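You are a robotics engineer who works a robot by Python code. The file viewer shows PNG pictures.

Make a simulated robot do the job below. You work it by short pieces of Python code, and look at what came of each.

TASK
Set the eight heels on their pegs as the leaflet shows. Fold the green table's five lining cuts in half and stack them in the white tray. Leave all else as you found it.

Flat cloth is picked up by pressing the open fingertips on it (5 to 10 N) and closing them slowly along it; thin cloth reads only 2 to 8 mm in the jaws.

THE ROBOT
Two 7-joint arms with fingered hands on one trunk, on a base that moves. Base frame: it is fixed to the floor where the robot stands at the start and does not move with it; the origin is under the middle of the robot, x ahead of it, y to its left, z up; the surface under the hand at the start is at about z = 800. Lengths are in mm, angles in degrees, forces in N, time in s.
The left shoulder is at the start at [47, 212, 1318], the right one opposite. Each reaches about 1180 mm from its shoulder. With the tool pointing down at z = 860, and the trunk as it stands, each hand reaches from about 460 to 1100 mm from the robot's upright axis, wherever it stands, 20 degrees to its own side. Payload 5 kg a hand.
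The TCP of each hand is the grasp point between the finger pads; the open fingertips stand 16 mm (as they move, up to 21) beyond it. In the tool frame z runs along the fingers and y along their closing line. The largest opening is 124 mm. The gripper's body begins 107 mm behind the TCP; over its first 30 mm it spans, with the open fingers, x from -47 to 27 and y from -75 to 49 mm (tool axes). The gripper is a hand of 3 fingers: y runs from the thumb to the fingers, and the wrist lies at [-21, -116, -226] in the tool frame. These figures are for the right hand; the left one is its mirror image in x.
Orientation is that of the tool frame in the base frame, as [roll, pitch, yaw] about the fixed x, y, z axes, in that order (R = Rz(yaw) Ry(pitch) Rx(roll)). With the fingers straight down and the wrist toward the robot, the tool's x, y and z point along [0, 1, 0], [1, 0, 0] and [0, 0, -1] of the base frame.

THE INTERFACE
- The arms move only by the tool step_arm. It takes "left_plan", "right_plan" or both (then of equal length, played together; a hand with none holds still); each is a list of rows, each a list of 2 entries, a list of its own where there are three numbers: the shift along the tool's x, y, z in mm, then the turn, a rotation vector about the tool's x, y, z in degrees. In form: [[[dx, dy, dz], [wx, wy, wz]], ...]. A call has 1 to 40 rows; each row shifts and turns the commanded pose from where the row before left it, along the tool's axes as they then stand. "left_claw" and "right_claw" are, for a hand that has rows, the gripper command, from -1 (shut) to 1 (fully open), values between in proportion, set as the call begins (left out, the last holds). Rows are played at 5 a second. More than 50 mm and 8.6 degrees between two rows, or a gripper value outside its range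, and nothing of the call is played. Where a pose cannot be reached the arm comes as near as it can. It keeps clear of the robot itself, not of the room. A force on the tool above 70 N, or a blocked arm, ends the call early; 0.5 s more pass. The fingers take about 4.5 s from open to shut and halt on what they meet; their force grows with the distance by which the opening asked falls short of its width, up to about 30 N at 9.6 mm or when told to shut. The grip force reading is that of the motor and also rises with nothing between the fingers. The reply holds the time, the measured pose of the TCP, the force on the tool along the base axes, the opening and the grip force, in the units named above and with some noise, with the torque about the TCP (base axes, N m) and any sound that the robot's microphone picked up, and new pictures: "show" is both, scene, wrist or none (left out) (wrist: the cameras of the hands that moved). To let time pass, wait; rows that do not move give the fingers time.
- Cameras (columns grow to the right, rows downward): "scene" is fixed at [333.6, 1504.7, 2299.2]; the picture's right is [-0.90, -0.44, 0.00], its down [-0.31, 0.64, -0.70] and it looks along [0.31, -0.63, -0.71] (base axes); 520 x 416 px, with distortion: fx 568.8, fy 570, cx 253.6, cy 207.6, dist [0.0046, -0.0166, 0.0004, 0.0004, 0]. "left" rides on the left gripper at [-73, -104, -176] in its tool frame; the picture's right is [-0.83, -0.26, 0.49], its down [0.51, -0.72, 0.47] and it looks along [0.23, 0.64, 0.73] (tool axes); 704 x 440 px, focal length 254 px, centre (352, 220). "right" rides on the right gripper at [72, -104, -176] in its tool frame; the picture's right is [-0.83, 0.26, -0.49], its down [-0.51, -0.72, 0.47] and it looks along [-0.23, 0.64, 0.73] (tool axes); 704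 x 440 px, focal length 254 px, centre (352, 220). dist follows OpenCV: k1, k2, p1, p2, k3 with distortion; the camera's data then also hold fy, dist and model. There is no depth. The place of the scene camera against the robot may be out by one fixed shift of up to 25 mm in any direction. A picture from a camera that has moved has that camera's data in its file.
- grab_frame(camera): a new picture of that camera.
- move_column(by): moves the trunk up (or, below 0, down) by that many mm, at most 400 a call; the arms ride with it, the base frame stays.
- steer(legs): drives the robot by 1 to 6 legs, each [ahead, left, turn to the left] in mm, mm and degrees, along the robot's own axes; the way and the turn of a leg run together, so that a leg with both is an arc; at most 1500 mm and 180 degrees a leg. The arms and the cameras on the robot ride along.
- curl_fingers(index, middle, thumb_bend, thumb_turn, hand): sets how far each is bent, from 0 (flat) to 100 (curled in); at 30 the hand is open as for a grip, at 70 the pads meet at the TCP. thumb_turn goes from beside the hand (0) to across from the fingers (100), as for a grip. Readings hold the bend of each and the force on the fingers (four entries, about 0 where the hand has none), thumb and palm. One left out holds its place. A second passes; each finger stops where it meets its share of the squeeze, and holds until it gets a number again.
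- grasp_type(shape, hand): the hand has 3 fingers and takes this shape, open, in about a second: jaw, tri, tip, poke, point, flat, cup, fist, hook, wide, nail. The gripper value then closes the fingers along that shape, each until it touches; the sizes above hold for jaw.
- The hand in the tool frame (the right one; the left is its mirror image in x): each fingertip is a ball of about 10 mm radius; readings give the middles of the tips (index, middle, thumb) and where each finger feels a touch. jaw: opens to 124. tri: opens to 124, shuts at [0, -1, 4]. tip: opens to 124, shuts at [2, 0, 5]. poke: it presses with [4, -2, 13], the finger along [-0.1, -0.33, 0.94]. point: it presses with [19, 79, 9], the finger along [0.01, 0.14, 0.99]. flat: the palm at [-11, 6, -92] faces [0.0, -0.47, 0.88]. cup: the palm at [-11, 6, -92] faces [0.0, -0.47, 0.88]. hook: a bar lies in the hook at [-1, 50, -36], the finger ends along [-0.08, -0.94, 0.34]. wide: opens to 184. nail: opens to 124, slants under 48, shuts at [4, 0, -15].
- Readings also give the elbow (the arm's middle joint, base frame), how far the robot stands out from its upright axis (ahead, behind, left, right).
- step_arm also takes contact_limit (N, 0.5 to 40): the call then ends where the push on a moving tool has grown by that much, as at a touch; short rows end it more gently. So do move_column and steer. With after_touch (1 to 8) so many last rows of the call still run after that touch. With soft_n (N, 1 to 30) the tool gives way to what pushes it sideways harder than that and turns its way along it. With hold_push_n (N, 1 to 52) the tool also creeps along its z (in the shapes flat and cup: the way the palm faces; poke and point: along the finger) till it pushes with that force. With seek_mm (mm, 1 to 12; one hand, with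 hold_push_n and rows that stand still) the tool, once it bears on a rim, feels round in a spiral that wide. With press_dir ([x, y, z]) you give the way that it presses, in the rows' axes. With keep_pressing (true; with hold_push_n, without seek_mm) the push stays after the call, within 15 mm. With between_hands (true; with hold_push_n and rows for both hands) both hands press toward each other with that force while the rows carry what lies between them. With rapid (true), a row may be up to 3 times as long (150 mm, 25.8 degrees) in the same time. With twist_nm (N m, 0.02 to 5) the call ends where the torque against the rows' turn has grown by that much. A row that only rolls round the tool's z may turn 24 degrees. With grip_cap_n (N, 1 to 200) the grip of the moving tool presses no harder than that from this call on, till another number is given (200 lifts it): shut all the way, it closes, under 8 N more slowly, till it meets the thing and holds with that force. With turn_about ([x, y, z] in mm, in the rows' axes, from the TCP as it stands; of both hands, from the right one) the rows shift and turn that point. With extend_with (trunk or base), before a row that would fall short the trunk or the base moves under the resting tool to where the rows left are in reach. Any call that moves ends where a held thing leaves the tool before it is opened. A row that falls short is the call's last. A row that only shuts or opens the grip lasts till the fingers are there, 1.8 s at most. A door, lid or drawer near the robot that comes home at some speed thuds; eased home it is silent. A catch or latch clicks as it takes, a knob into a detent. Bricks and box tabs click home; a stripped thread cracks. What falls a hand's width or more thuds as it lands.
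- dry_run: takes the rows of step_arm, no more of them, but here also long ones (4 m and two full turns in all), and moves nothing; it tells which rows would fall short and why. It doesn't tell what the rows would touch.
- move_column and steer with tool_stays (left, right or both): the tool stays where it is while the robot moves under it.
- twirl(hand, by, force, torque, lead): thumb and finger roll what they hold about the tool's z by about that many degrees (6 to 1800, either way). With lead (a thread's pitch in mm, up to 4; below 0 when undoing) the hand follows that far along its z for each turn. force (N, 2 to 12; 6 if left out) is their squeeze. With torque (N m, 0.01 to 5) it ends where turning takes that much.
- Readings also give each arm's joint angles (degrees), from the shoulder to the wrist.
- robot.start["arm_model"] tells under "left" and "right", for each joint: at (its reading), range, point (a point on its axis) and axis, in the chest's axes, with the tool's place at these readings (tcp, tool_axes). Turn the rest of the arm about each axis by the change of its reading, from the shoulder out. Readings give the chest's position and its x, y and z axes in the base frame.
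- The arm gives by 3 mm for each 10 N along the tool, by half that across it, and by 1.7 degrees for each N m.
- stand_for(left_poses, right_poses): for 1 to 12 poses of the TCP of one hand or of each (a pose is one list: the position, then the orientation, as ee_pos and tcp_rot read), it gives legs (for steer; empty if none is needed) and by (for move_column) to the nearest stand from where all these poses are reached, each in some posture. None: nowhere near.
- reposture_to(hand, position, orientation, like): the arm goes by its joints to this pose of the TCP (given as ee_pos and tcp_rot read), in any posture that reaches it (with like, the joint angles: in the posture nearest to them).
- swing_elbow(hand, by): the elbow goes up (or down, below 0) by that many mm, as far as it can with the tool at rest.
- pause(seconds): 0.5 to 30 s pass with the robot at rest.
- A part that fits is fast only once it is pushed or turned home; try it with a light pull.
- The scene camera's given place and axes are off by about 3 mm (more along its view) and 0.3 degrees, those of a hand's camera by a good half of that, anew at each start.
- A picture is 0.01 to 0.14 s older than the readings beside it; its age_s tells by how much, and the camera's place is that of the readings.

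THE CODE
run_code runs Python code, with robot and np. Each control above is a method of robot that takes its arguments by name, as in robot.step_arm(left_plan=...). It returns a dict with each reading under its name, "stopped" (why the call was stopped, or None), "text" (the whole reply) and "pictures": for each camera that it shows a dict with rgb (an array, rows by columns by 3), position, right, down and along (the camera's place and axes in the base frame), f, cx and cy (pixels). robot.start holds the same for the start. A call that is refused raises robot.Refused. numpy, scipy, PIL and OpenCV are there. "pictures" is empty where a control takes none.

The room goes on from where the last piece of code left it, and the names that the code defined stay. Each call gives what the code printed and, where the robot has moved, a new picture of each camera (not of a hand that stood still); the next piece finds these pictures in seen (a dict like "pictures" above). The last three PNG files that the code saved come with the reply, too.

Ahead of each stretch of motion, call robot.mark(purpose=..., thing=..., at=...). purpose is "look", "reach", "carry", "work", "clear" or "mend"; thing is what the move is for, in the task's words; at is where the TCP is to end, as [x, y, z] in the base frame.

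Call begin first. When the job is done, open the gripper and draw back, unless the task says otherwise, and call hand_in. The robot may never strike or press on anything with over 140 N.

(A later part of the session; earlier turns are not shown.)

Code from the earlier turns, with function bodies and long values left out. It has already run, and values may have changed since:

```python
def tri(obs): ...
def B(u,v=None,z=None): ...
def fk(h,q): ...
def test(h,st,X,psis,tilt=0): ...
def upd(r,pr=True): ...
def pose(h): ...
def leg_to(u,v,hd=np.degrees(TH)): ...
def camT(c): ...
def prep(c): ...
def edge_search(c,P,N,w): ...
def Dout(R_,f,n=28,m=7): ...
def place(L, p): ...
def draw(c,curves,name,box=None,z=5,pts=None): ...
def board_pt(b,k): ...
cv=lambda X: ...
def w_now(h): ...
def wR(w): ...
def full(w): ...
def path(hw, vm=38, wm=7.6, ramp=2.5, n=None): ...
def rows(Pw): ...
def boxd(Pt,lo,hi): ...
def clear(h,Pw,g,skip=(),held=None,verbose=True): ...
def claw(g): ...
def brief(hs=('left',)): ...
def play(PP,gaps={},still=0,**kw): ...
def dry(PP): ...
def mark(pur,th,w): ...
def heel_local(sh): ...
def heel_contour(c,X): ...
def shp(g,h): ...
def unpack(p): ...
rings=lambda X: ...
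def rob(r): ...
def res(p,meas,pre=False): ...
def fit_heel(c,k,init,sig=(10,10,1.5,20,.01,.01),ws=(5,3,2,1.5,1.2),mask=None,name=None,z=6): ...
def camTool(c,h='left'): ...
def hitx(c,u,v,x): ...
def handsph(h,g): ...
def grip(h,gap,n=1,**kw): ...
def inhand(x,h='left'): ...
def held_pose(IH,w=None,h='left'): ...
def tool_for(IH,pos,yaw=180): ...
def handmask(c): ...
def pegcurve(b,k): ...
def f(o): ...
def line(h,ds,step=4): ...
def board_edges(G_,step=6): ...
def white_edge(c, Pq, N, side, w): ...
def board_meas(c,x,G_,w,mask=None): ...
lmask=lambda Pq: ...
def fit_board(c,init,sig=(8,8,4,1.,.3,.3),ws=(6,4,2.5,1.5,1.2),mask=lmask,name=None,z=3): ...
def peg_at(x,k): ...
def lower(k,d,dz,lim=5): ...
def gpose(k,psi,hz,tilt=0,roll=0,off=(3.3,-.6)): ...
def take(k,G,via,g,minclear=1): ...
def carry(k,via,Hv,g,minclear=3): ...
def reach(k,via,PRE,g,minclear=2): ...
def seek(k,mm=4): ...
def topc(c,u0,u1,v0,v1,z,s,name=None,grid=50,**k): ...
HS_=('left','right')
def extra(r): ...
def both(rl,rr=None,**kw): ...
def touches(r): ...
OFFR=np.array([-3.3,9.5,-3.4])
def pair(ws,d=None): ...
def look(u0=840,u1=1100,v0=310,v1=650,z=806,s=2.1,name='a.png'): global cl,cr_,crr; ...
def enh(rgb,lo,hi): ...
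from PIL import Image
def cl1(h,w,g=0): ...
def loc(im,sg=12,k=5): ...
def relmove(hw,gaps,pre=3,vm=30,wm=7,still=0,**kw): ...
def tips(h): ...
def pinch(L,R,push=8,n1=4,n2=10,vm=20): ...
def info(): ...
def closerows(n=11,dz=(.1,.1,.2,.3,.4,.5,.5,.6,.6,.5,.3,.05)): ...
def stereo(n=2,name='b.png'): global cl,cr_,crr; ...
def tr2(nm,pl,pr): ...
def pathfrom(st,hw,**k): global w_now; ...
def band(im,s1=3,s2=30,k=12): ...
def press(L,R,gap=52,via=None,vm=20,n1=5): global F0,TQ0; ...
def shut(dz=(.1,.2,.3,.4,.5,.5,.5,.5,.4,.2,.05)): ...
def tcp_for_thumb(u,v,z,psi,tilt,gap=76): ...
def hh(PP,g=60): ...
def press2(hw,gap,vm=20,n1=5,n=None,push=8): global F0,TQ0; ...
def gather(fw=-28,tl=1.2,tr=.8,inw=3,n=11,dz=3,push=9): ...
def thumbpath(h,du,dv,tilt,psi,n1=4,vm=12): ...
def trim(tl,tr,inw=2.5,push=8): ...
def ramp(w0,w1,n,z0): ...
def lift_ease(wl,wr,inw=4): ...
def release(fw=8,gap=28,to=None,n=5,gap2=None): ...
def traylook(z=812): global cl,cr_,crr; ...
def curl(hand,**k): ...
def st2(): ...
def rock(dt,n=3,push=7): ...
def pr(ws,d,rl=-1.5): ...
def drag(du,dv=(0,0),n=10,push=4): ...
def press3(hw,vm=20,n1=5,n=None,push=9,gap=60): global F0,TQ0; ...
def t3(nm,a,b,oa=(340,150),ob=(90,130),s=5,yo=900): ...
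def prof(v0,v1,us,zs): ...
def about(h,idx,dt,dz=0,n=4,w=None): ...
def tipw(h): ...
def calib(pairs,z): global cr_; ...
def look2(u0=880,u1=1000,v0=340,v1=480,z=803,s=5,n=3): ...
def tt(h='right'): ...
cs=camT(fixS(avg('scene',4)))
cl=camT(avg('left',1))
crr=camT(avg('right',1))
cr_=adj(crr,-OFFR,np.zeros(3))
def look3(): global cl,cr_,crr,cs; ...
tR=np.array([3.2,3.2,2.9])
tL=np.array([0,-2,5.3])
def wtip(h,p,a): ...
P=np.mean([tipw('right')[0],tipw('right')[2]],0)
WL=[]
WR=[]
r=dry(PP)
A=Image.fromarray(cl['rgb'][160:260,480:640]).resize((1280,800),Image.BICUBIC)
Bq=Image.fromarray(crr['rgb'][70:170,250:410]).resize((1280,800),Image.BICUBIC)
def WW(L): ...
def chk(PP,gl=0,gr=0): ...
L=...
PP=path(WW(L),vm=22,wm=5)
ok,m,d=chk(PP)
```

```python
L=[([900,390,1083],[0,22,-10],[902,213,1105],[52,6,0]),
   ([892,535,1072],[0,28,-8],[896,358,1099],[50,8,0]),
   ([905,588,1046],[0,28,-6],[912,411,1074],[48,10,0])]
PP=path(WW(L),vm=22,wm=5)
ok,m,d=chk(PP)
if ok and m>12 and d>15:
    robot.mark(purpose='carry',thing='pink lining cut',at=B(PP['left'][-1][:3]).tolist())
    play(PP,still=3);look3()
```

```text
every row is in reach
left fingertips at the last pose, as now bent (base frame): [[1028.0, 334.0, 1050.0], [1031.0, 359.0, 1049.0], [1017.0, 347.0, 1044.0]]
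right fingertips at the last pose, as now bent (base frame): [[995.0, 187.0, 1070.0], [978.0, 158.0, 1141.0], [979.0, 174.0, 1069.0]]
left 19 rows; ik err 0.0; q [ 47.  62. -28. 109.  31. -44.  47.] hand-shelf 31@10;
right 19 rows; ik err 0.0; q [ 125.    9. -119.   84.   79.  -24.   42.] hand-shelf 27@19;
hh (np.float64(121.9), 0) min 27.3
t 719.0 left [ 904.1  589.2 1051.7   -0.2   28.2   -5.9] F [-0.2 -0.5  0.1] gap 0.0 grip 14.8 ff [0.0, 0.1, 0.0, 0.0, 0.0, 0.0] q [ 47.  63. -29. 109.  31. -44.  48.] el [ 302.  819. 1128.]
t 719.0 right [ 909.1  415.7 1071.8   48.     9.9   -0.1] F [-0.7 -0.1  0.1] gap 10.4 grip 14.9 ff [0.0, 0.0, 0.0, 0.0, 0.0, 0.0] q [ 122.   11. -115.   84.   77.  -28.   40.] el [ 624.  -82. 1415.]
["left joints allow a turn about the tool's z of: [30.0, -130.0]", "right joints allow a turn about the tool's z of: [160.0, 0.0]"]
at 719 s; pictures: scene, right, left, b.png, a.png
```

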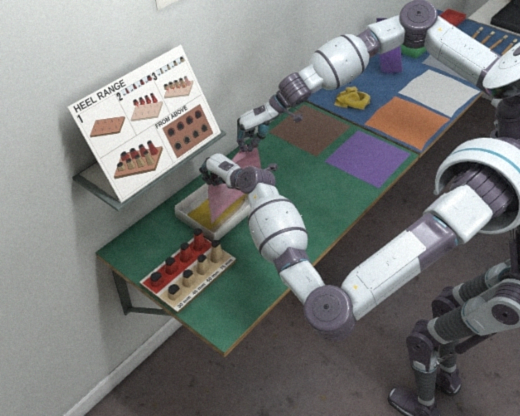

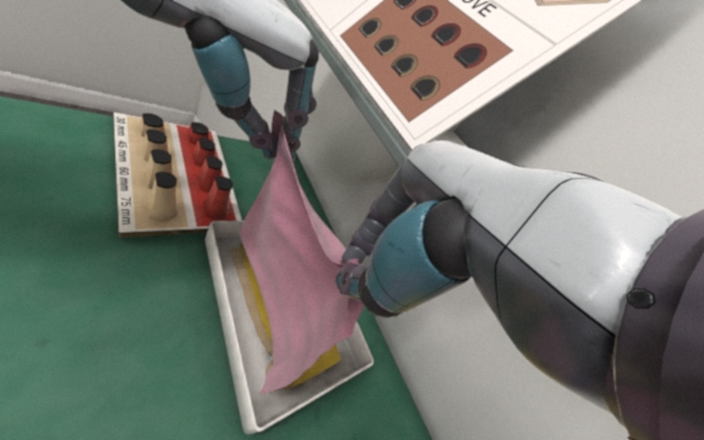

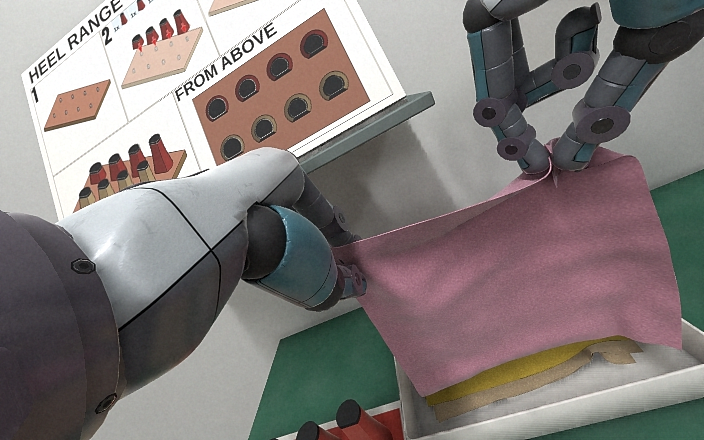

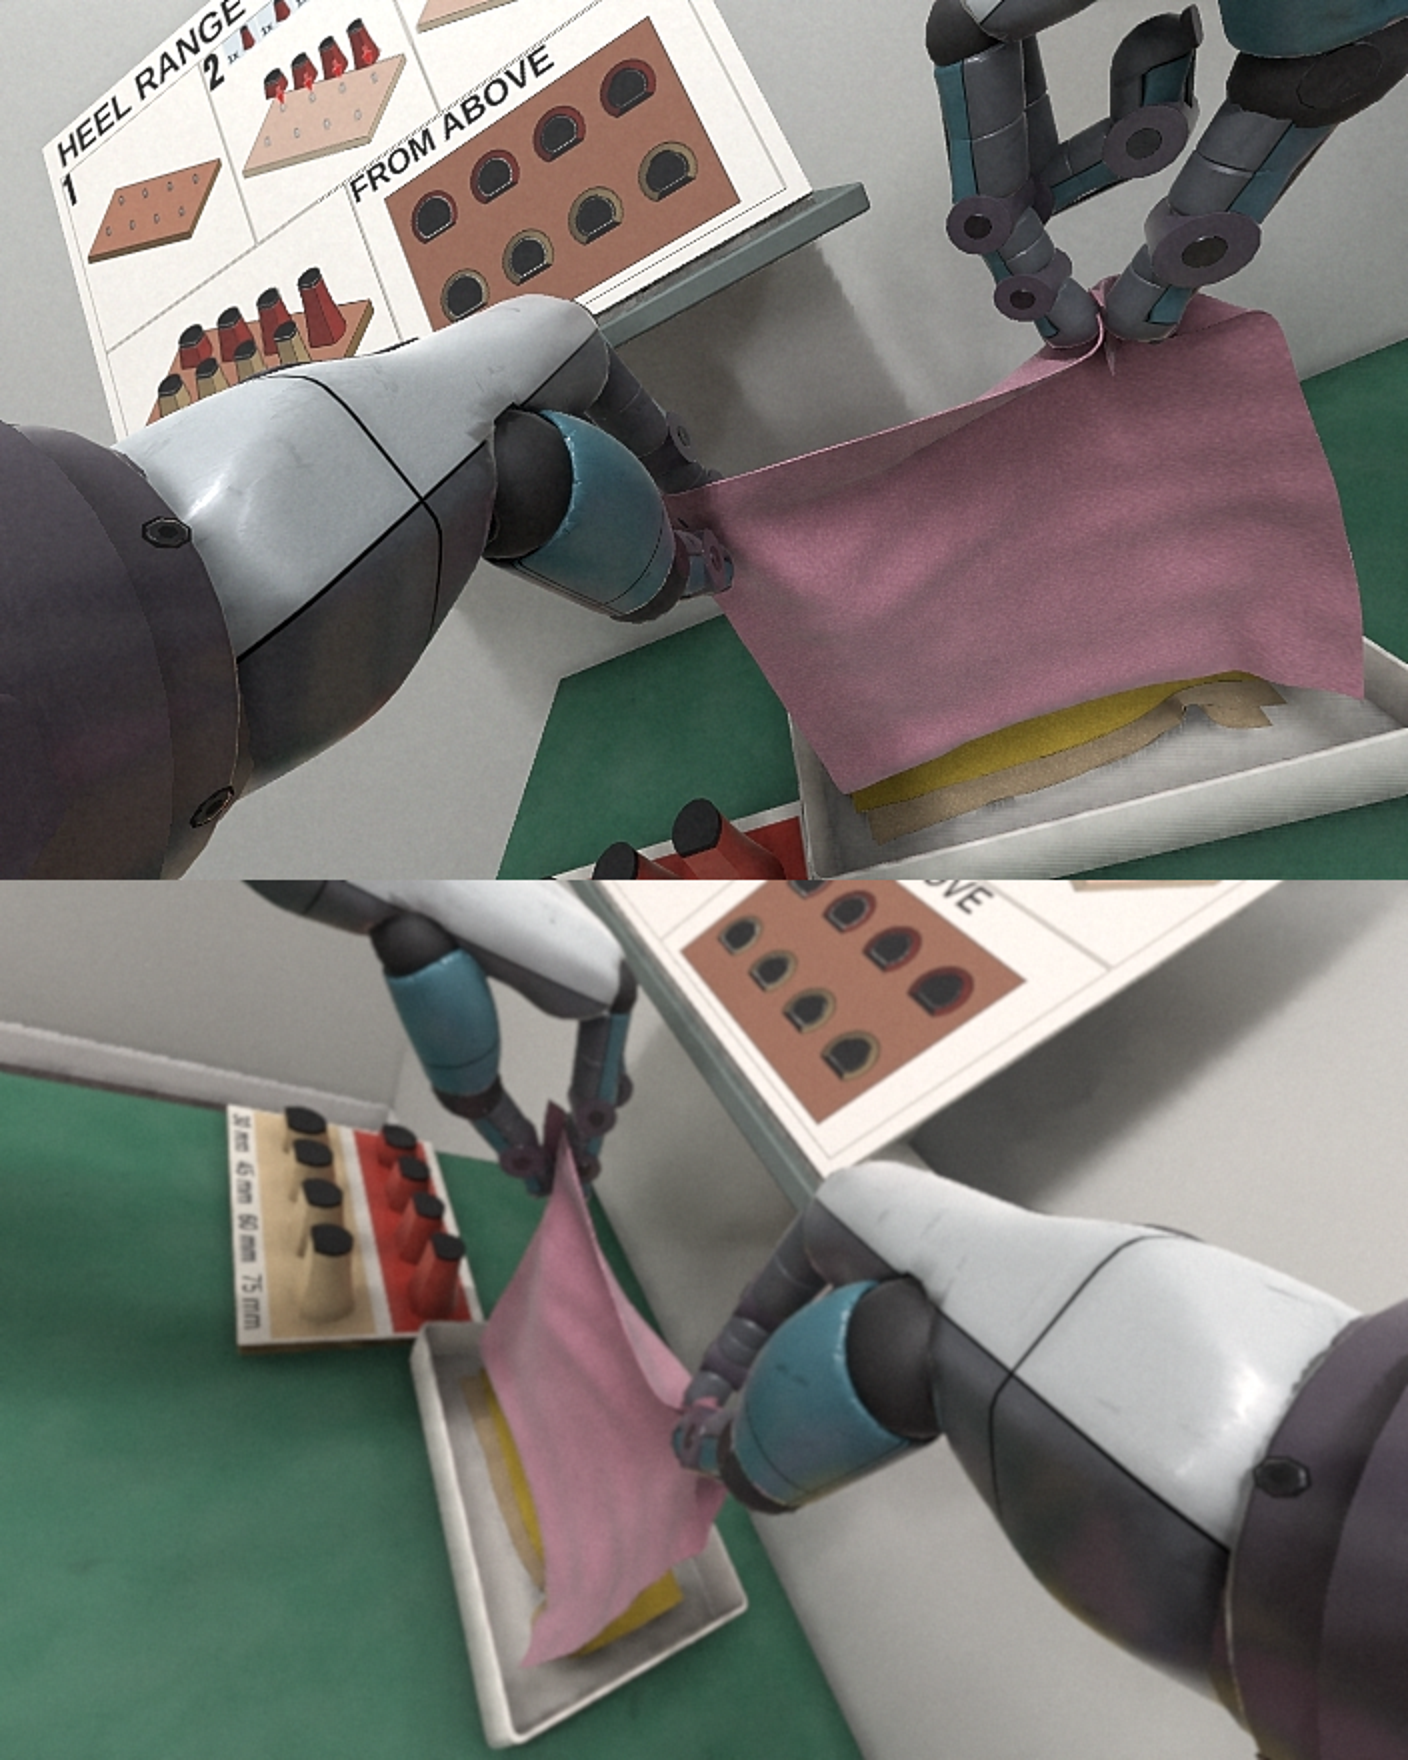

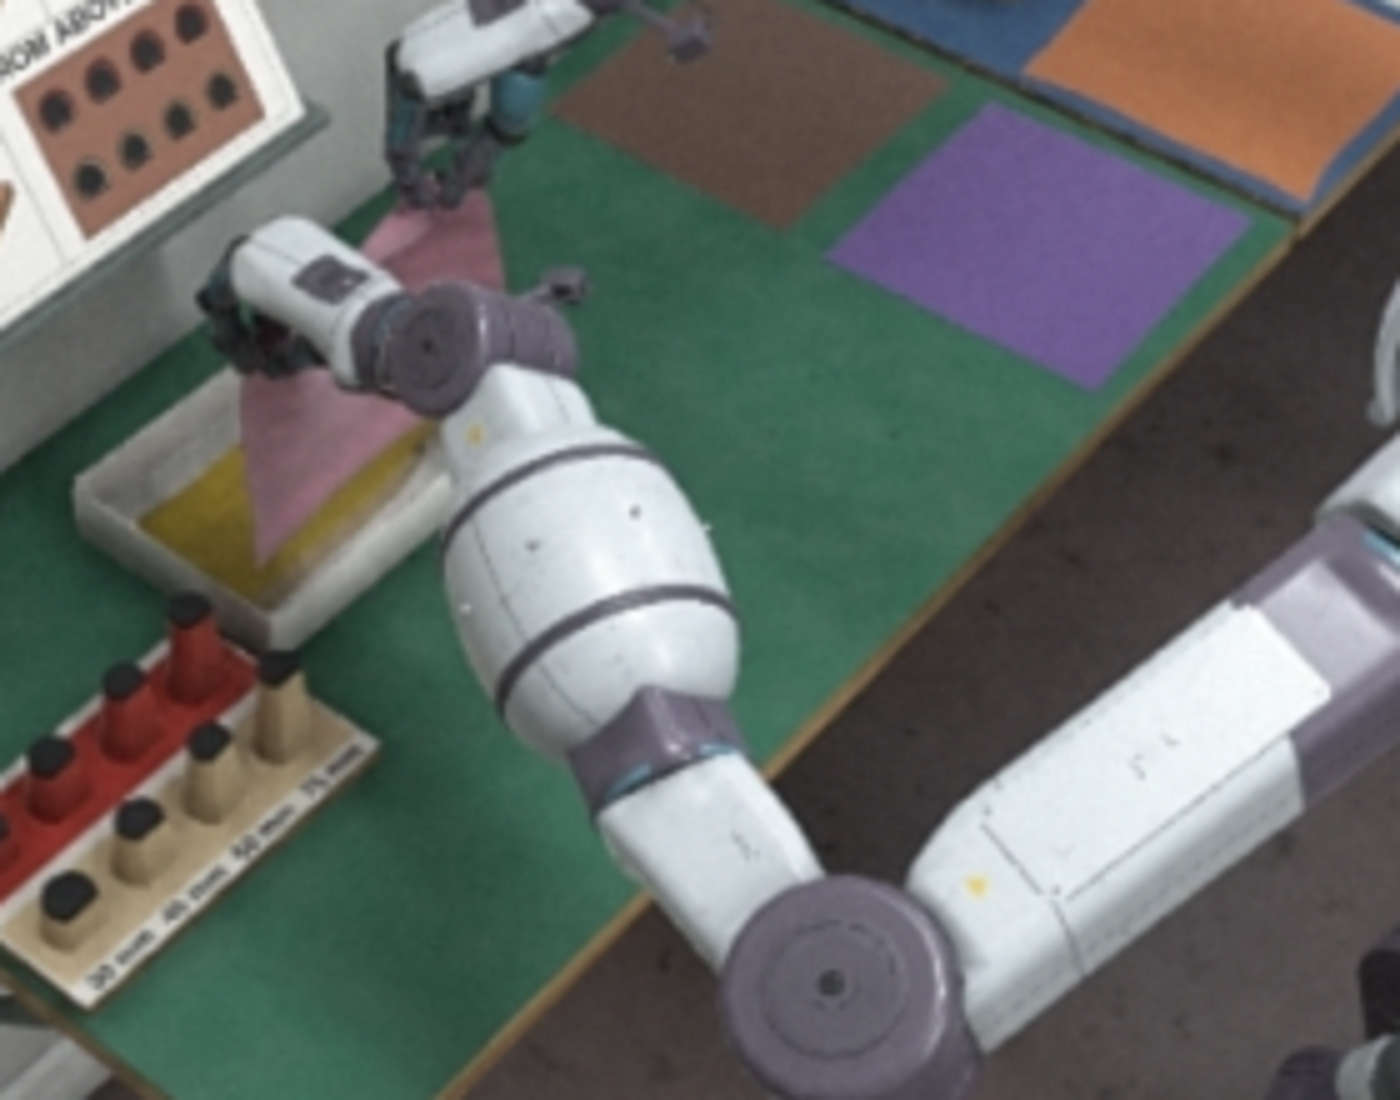

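```python
BL=tr2('BL',(846,796),(483,1358));BR=tr2('BR',(1364,698),(520,1665))
print(tri([(cl,(422.8,397.8)),(cs,(211.6,223.4))]))
print(tipw('left'),tipw('right'))
tr2('yellow L corner',(857,812),(478,1372));tr2('tan L corner',(877,843),(463,1375))
tr2('hem far bulge',(1240,672),(548,1590))
tr2('TR corner',(1112,374),(690,1470))
```

```text
BL [942.3 613.5 802. ] [0.55, 0.32]
BR [890.9 360.4 848.6] [0.45, 0.27]
(array([914.4964035 , 603.09935995, 846.71704478]), [2.29, 0.62])
[[912.8, 579.3, 1050.1], [909.8, 603.3, 1048.4], [899.1, 588.2, 1044.2]] [[918.6, 418.2, 1073.1], [911.0, 387.2, 1144.7], [908.3, 403.1, 1072.7]]
yellow L corner [945.1 614.3 775.5] [1.14, 0.68]
tan L corner [924.8 606.9 781.9] [2.5, 1.47]
hem far bulge [914.8 392.8 856.3] [3.87, 2.28]
TR corner [ 937.7  404.  1025.3] [3.81, 2.82]
at 719 s; pictures: none, as the robot has not moved
```

```python
L=[([914,588,1016],[0,28,-5],[928,411,1045],[45,10,0]),
   ([942,588,995],[0,28,-5],[953,411,1025],[40,12,0]),
   ([978,588,966],[0,26,-4],[985,411,996],[36,14,0])]
PP=path(WW(L),vm=11,wm=4)
ok,m,d=chk(PP)
def look4(z=812,n=2):
    stereo(n,'b.png')
    Image.fromarray(np.hstack([topc(cl,870,1075,320,640,z,2.6),topc(cr_,870,1075,320,640,z,2.6)])).save('a.png')
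if ok and m>10 and d>15:
    robot.mark(purpose='work',thing='pink lining cut',at=B(PP['left'][-1][:3]).tolist())
    play(PP,still=1);look4()
```

```text
every row is in reach
left fingertips at the last pose, as now bent (base frame): [[1099.0, 315.0, 970.0], [1102.0, 340.0, 969.0], [1088.0, 329.0, 965.0]]
right fingertips at the last pose, as now bent (base frame): [[1065.0, 166.0, 994.0], [1039.0, 140.0, 1063.0], [1048.0, 157.0, 991.0]]
left 13 rows; ik err 0.0; q [ 53.  53. -35.  94.  29. -40.  40.] hand-shelf 28@10;
right 13 rows; ik err 0.0; q [ 113.    7. -114.   73.   55.  -29.   60.] hand-shelf 17@6;
hh (np.float64(121.7), 13) min 16.6
t 722.2 left [977.3 588.  971.8   0.3  26.2  -4.1] F [-0.2 -0.4  0.3] gap 0.0 grip 15.3 ff [0.1, 0.0, 0.0, 0.1, 0.0, 0.0] q [ 53.  53. -35.  94.  29. -40.  40.] el [ 359.  770. 1085.]
t 722.2 right [980.6 415.8 994.   35.8  13.7   0. ] F [-0.6  0.3 -0.4] gap 10.4 grip 14.9 ff [0.0, 0.0, 0.1, 0.0, 0.0, 0.0] q [ 113.    7. -115.   73.   56.  -29.   60.] el [ 636.  -49. 1341.]
["left joints allow a turn about the tool's z of: [30.0, -140.0]", "right joints allow a turn about the tool's z of: [120.0, -10.0]"]
at 723 s; pictures: scene, right, left, b.png, a.png
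```

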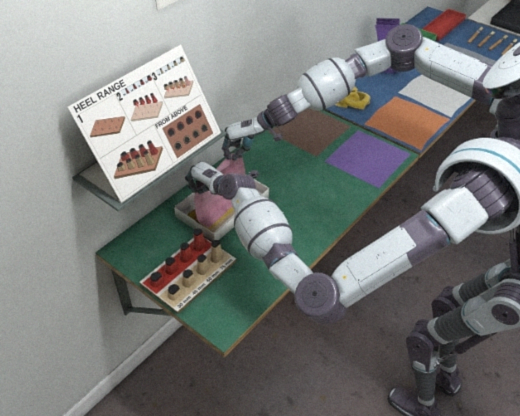

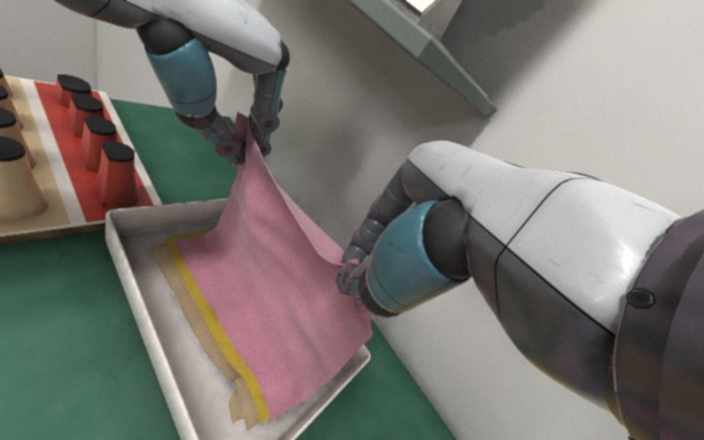

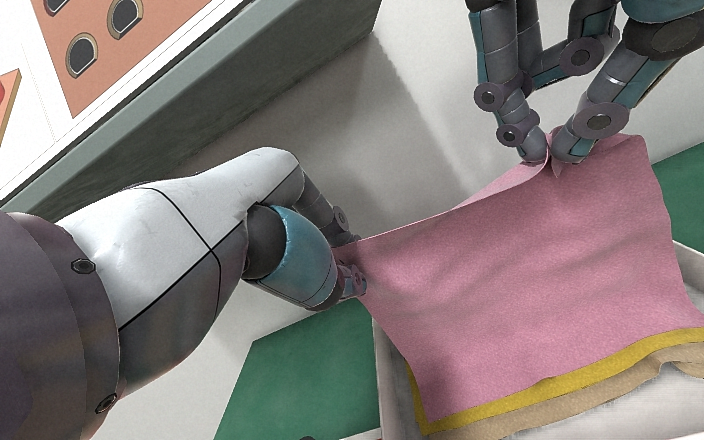

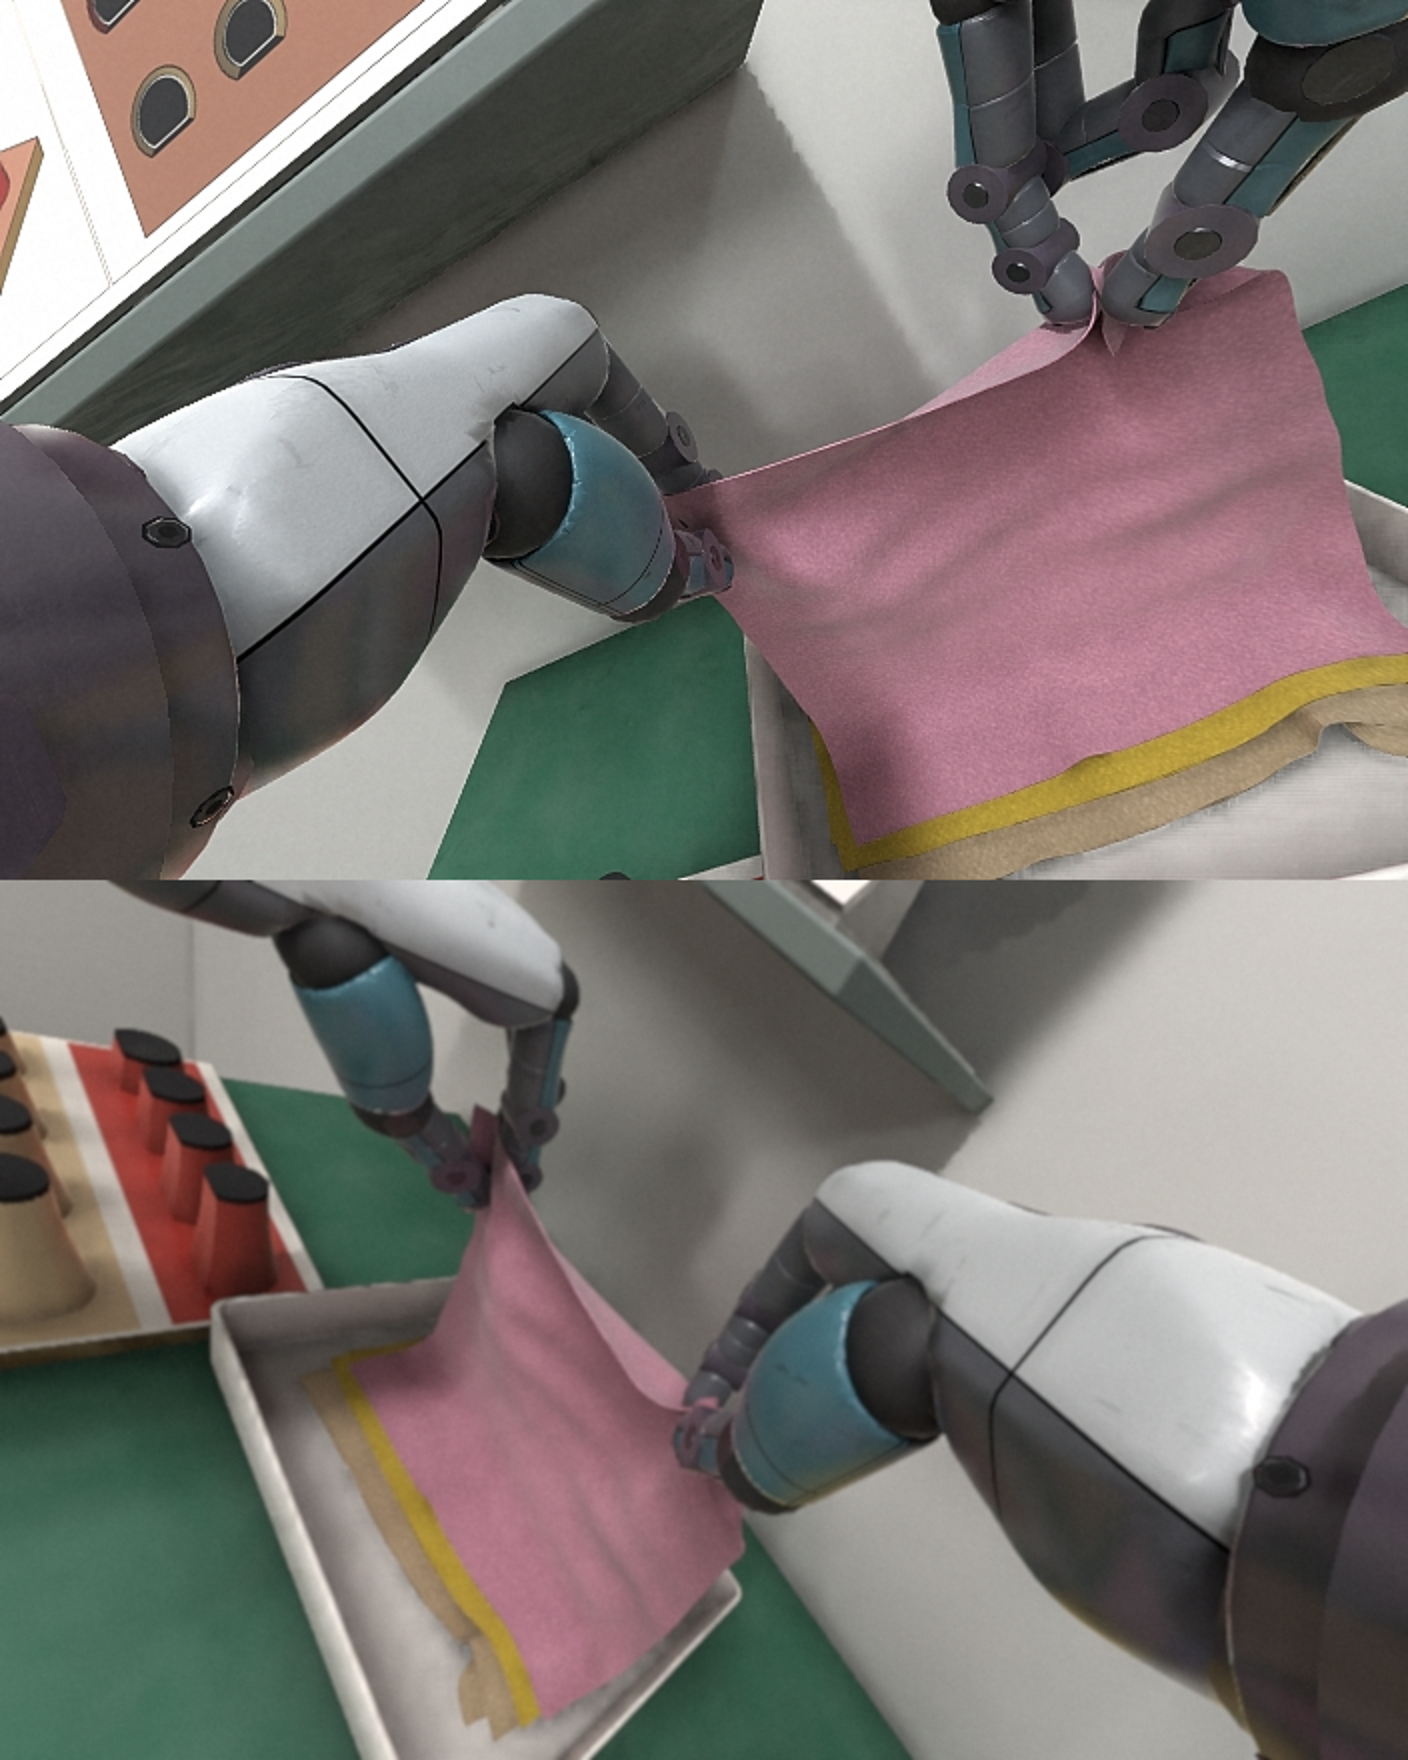

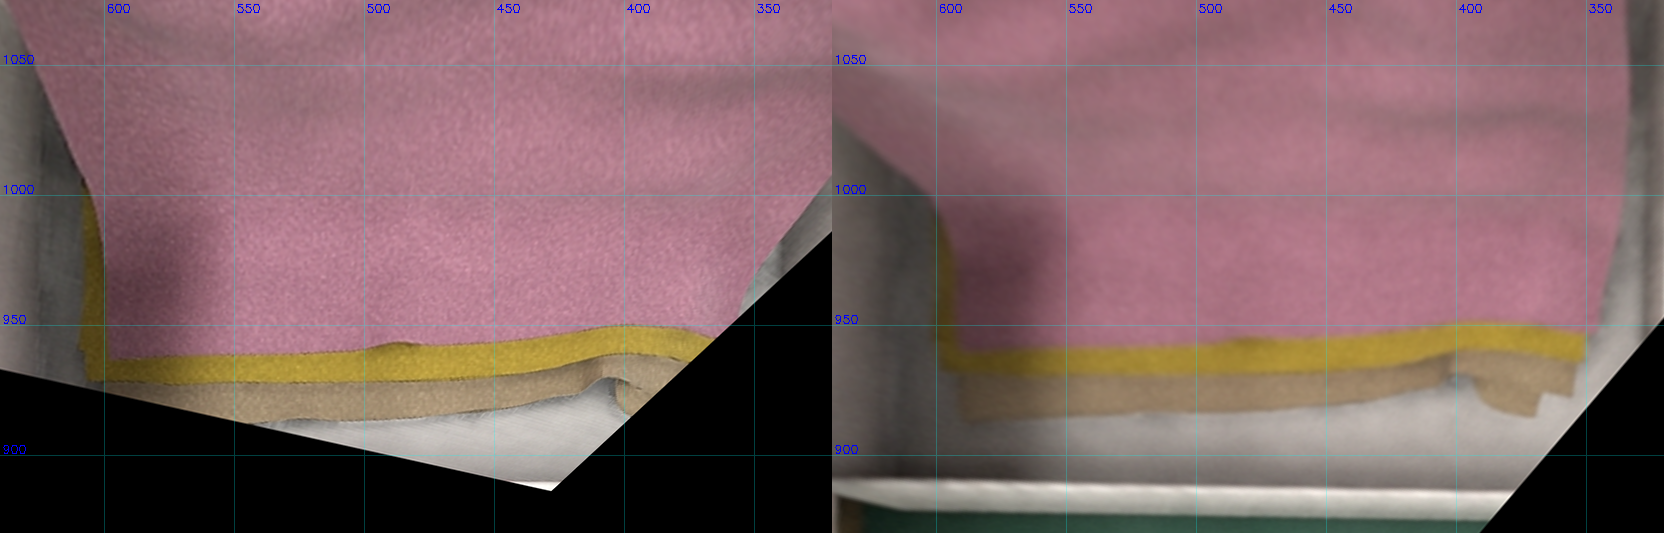

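```python
L=[([930,590,1008],[0,28,-5],[942,413,1037],[41,12,0]),
   ([896,591,1030],[0,28,-5],[913,414,1058],[45,10,0])]
PP=path(WW(L),vm=16,wm=4)
L2=[([900,591,1016],[0,28,-5],[915,414,1044],[45,10,0]),
   ([927,591,994],[0,28,-5],[938,414,1023],[40,12,0]),
   ([963,591,964],[0,26,-4],[969,414,994],[36,14,0]),
   ([1000,591,931],[0,22,-4],[1003,414,963],[34,15,0])]
P2=pathfrom({h:PP[h][-1] for h in HS_},WW(L2),vm=12,wm=4)
PP={h:np.vstack([PP[h],P2[h][1:]]) for h in HS_}
ok,m,d=chk(PP)
if ok and m>10 and d>15:
    robot.mark(purpose='mend',thing='pink lining cut',at=B(PP['left'][-1][:3]).tolist())
    play(PP,still=1);look4()
```

```text
every row is in reach
left fingertips at the last pose, as now bent (base frame): [[1121.0, 312.0, 934.0], [1125.0, 337.0, 933.0], [1110.0, 326.0, 930.0]]
right fingertips at the last pose, as now bent (base frame): [[1083.0, 164.0, 962.0], [1055.0, 138.0, 1030.0], [1066.0, 156.0, 959.0]]
left 25 rows; ik err 0.0; q [ 57.  50. -39.  87.  34. -40.  35.] hand-shelf 26@3;
right 25 rows; ik err 0.0; q [ 109.    6. -114.   69.   50.  -28.   63.] hand-shelf 16@5;
hh (np.float64(113.5), 25) min 15.5
t 728.0 left [1000.4  591.4  936.3   -0.1   22.    -4. ] F [-0.1 -0.4  0.2] gap 0.0 grip 14.5 ff [0.1, 0.0, 0.0, 0.0, 0.0, 0.0] q [ 57.  50. -39.  86.  34. -39.  34.] el [ 385.  753. 1085.]
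t 728.0 right [998.8 418.  962.   34.   15.5   0.1] F [-0.5  0.2  0.2] gap 10.4 grip 15.1 ff [0.1, 0.0, 0.1, 0.0, 0.0, 0.0] q [ 109.    6. -114.   69.   49.  -28.   64.] el [ 637.  -38. 1309.]
["left joints allow a turn about the tool's z of: [20.0, -200.0]", "right joints allow a turn about the tool's z of: [110.0, -10.0]"]
at 728 s; pictures: scene, right, left, b.png, a.png
```

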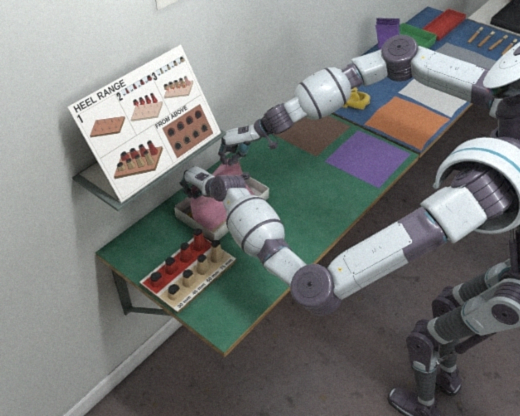

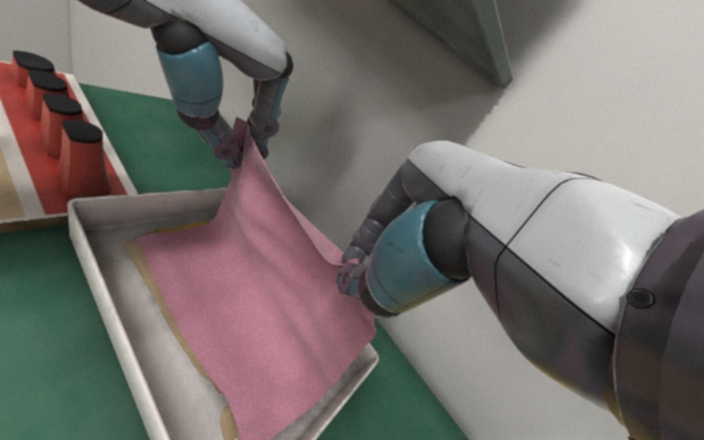

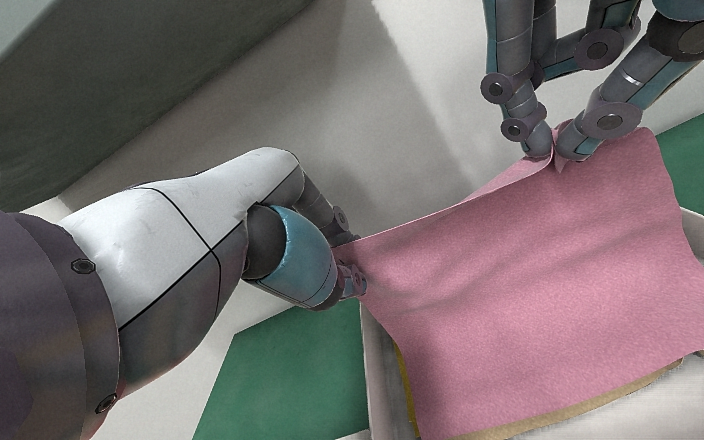

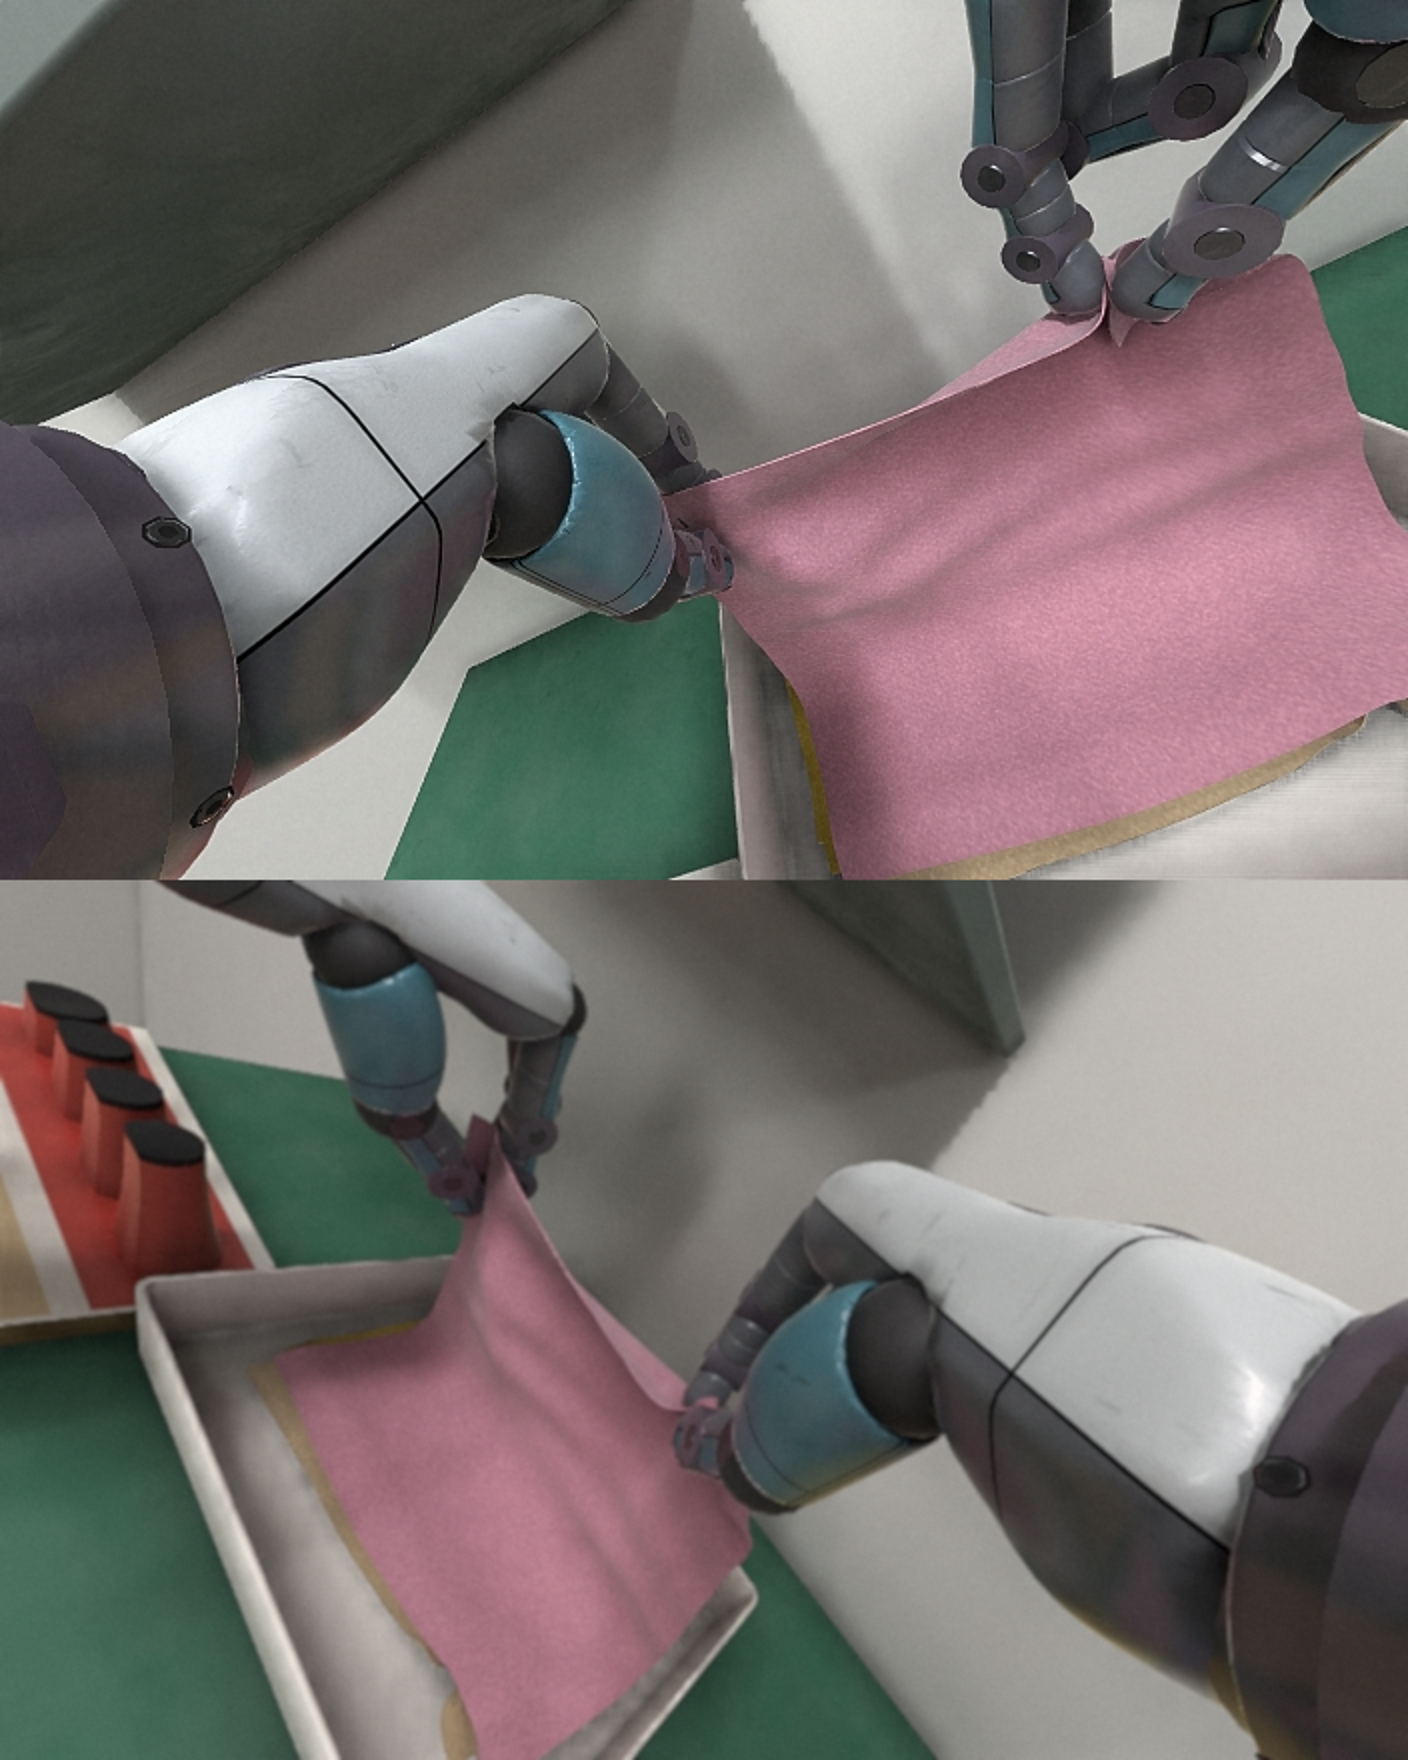

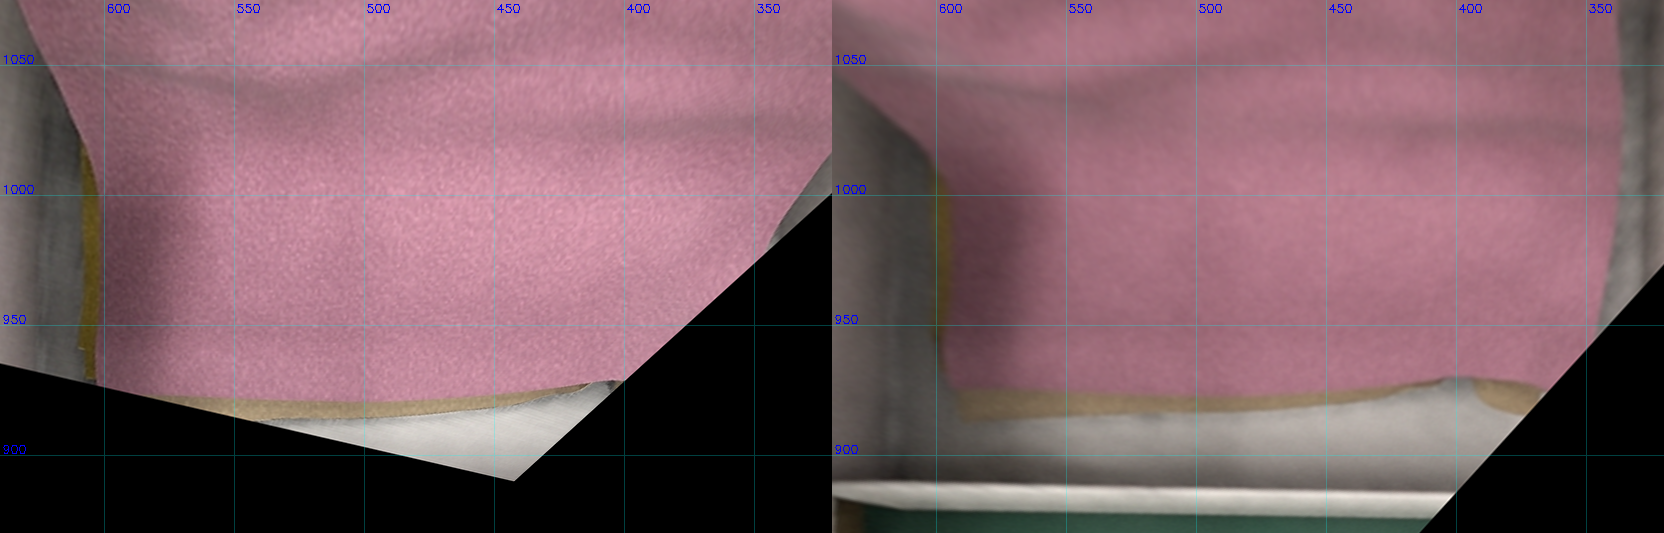

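```python
L=[([1026,591,902],[0,18,-4],[1022,414,938],[32,17,0]),
   ([1018,590,882],[0,18,-3],[1003,415,915],[42,13,0]),
   ([990,589,862],[0,20,-3],[965,416,886],[60,7,0]),
   ([975,589,848],[0,20,-3],[942,417,858],[76,2,0])]
PP=path(WW(L),vm=11,wm=4)
print([round(np.linalg.norm(np.array(a)-c)) for a,b,c,d in L])
ok,m,d=chk(PP)
if ok and m>8 and d>15:
    robot.mark(purpose='work',thing='pink lining cut',at=B(PP['left'][-1][:3]).tolist())
    play(PP,still=1);look4(816)
```

```text
[181, 179, 176, 175]
every row is in reach
left fingertips at the last pose, as now bent (base frame): [[1096.0, 317.0, 851.0], [1099.0, 342.0, 851.0], [1085.0, 331.0, 847.0]]
right fingertips at the last pose, as now bent (base frame): [[1019.0, 188.0, 854.0], [1024.0, 165.0, 929.0], [1012.0, 170.0, 856.0]]
left 19 rows; ik err 0.0; q [ 51.  49. -39.  85.  29. -36.  36.] hand-tray 10@19; hand-table 35@19;
right 19 rows; ik err 0.0; q [ 94.   1. -97.  47. 110. -42. -42.] 
hh (np.float64(109.5), 5) min 10.4
t 732.8 left [974.  589.3 853.4  -0.   19.6  -2.8] F [-0.  -0.3  0.1] gap 0.0 grip 15.0 ff [0.0, 0.1, 0.1, 0.0, 0.0, 0.0] q [ 52.  49. -40.  85.  30. -36.  37.] el [ 367.  748. 1058.]
t 732.8 right [940.3 422.1 858.1  76.    1.4   0.1] F [-0.6 -0.1  0.1] gap 10.4 grip 14.9 ff [0.0, 0.0, 0.1, 0.0, 0.1, 0.0] q [ 95.   1. -98.  48. 111. -42. -42.] el [ 622.    6. 1200.]
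["left joints allow a turn about the tool's z of: [20.0, -190.0]", "right joints allow a turn about the tool's z of: [20.0, -20.0]"]
at 734 s; pictures: scene, right, left, b.png, a.png
```

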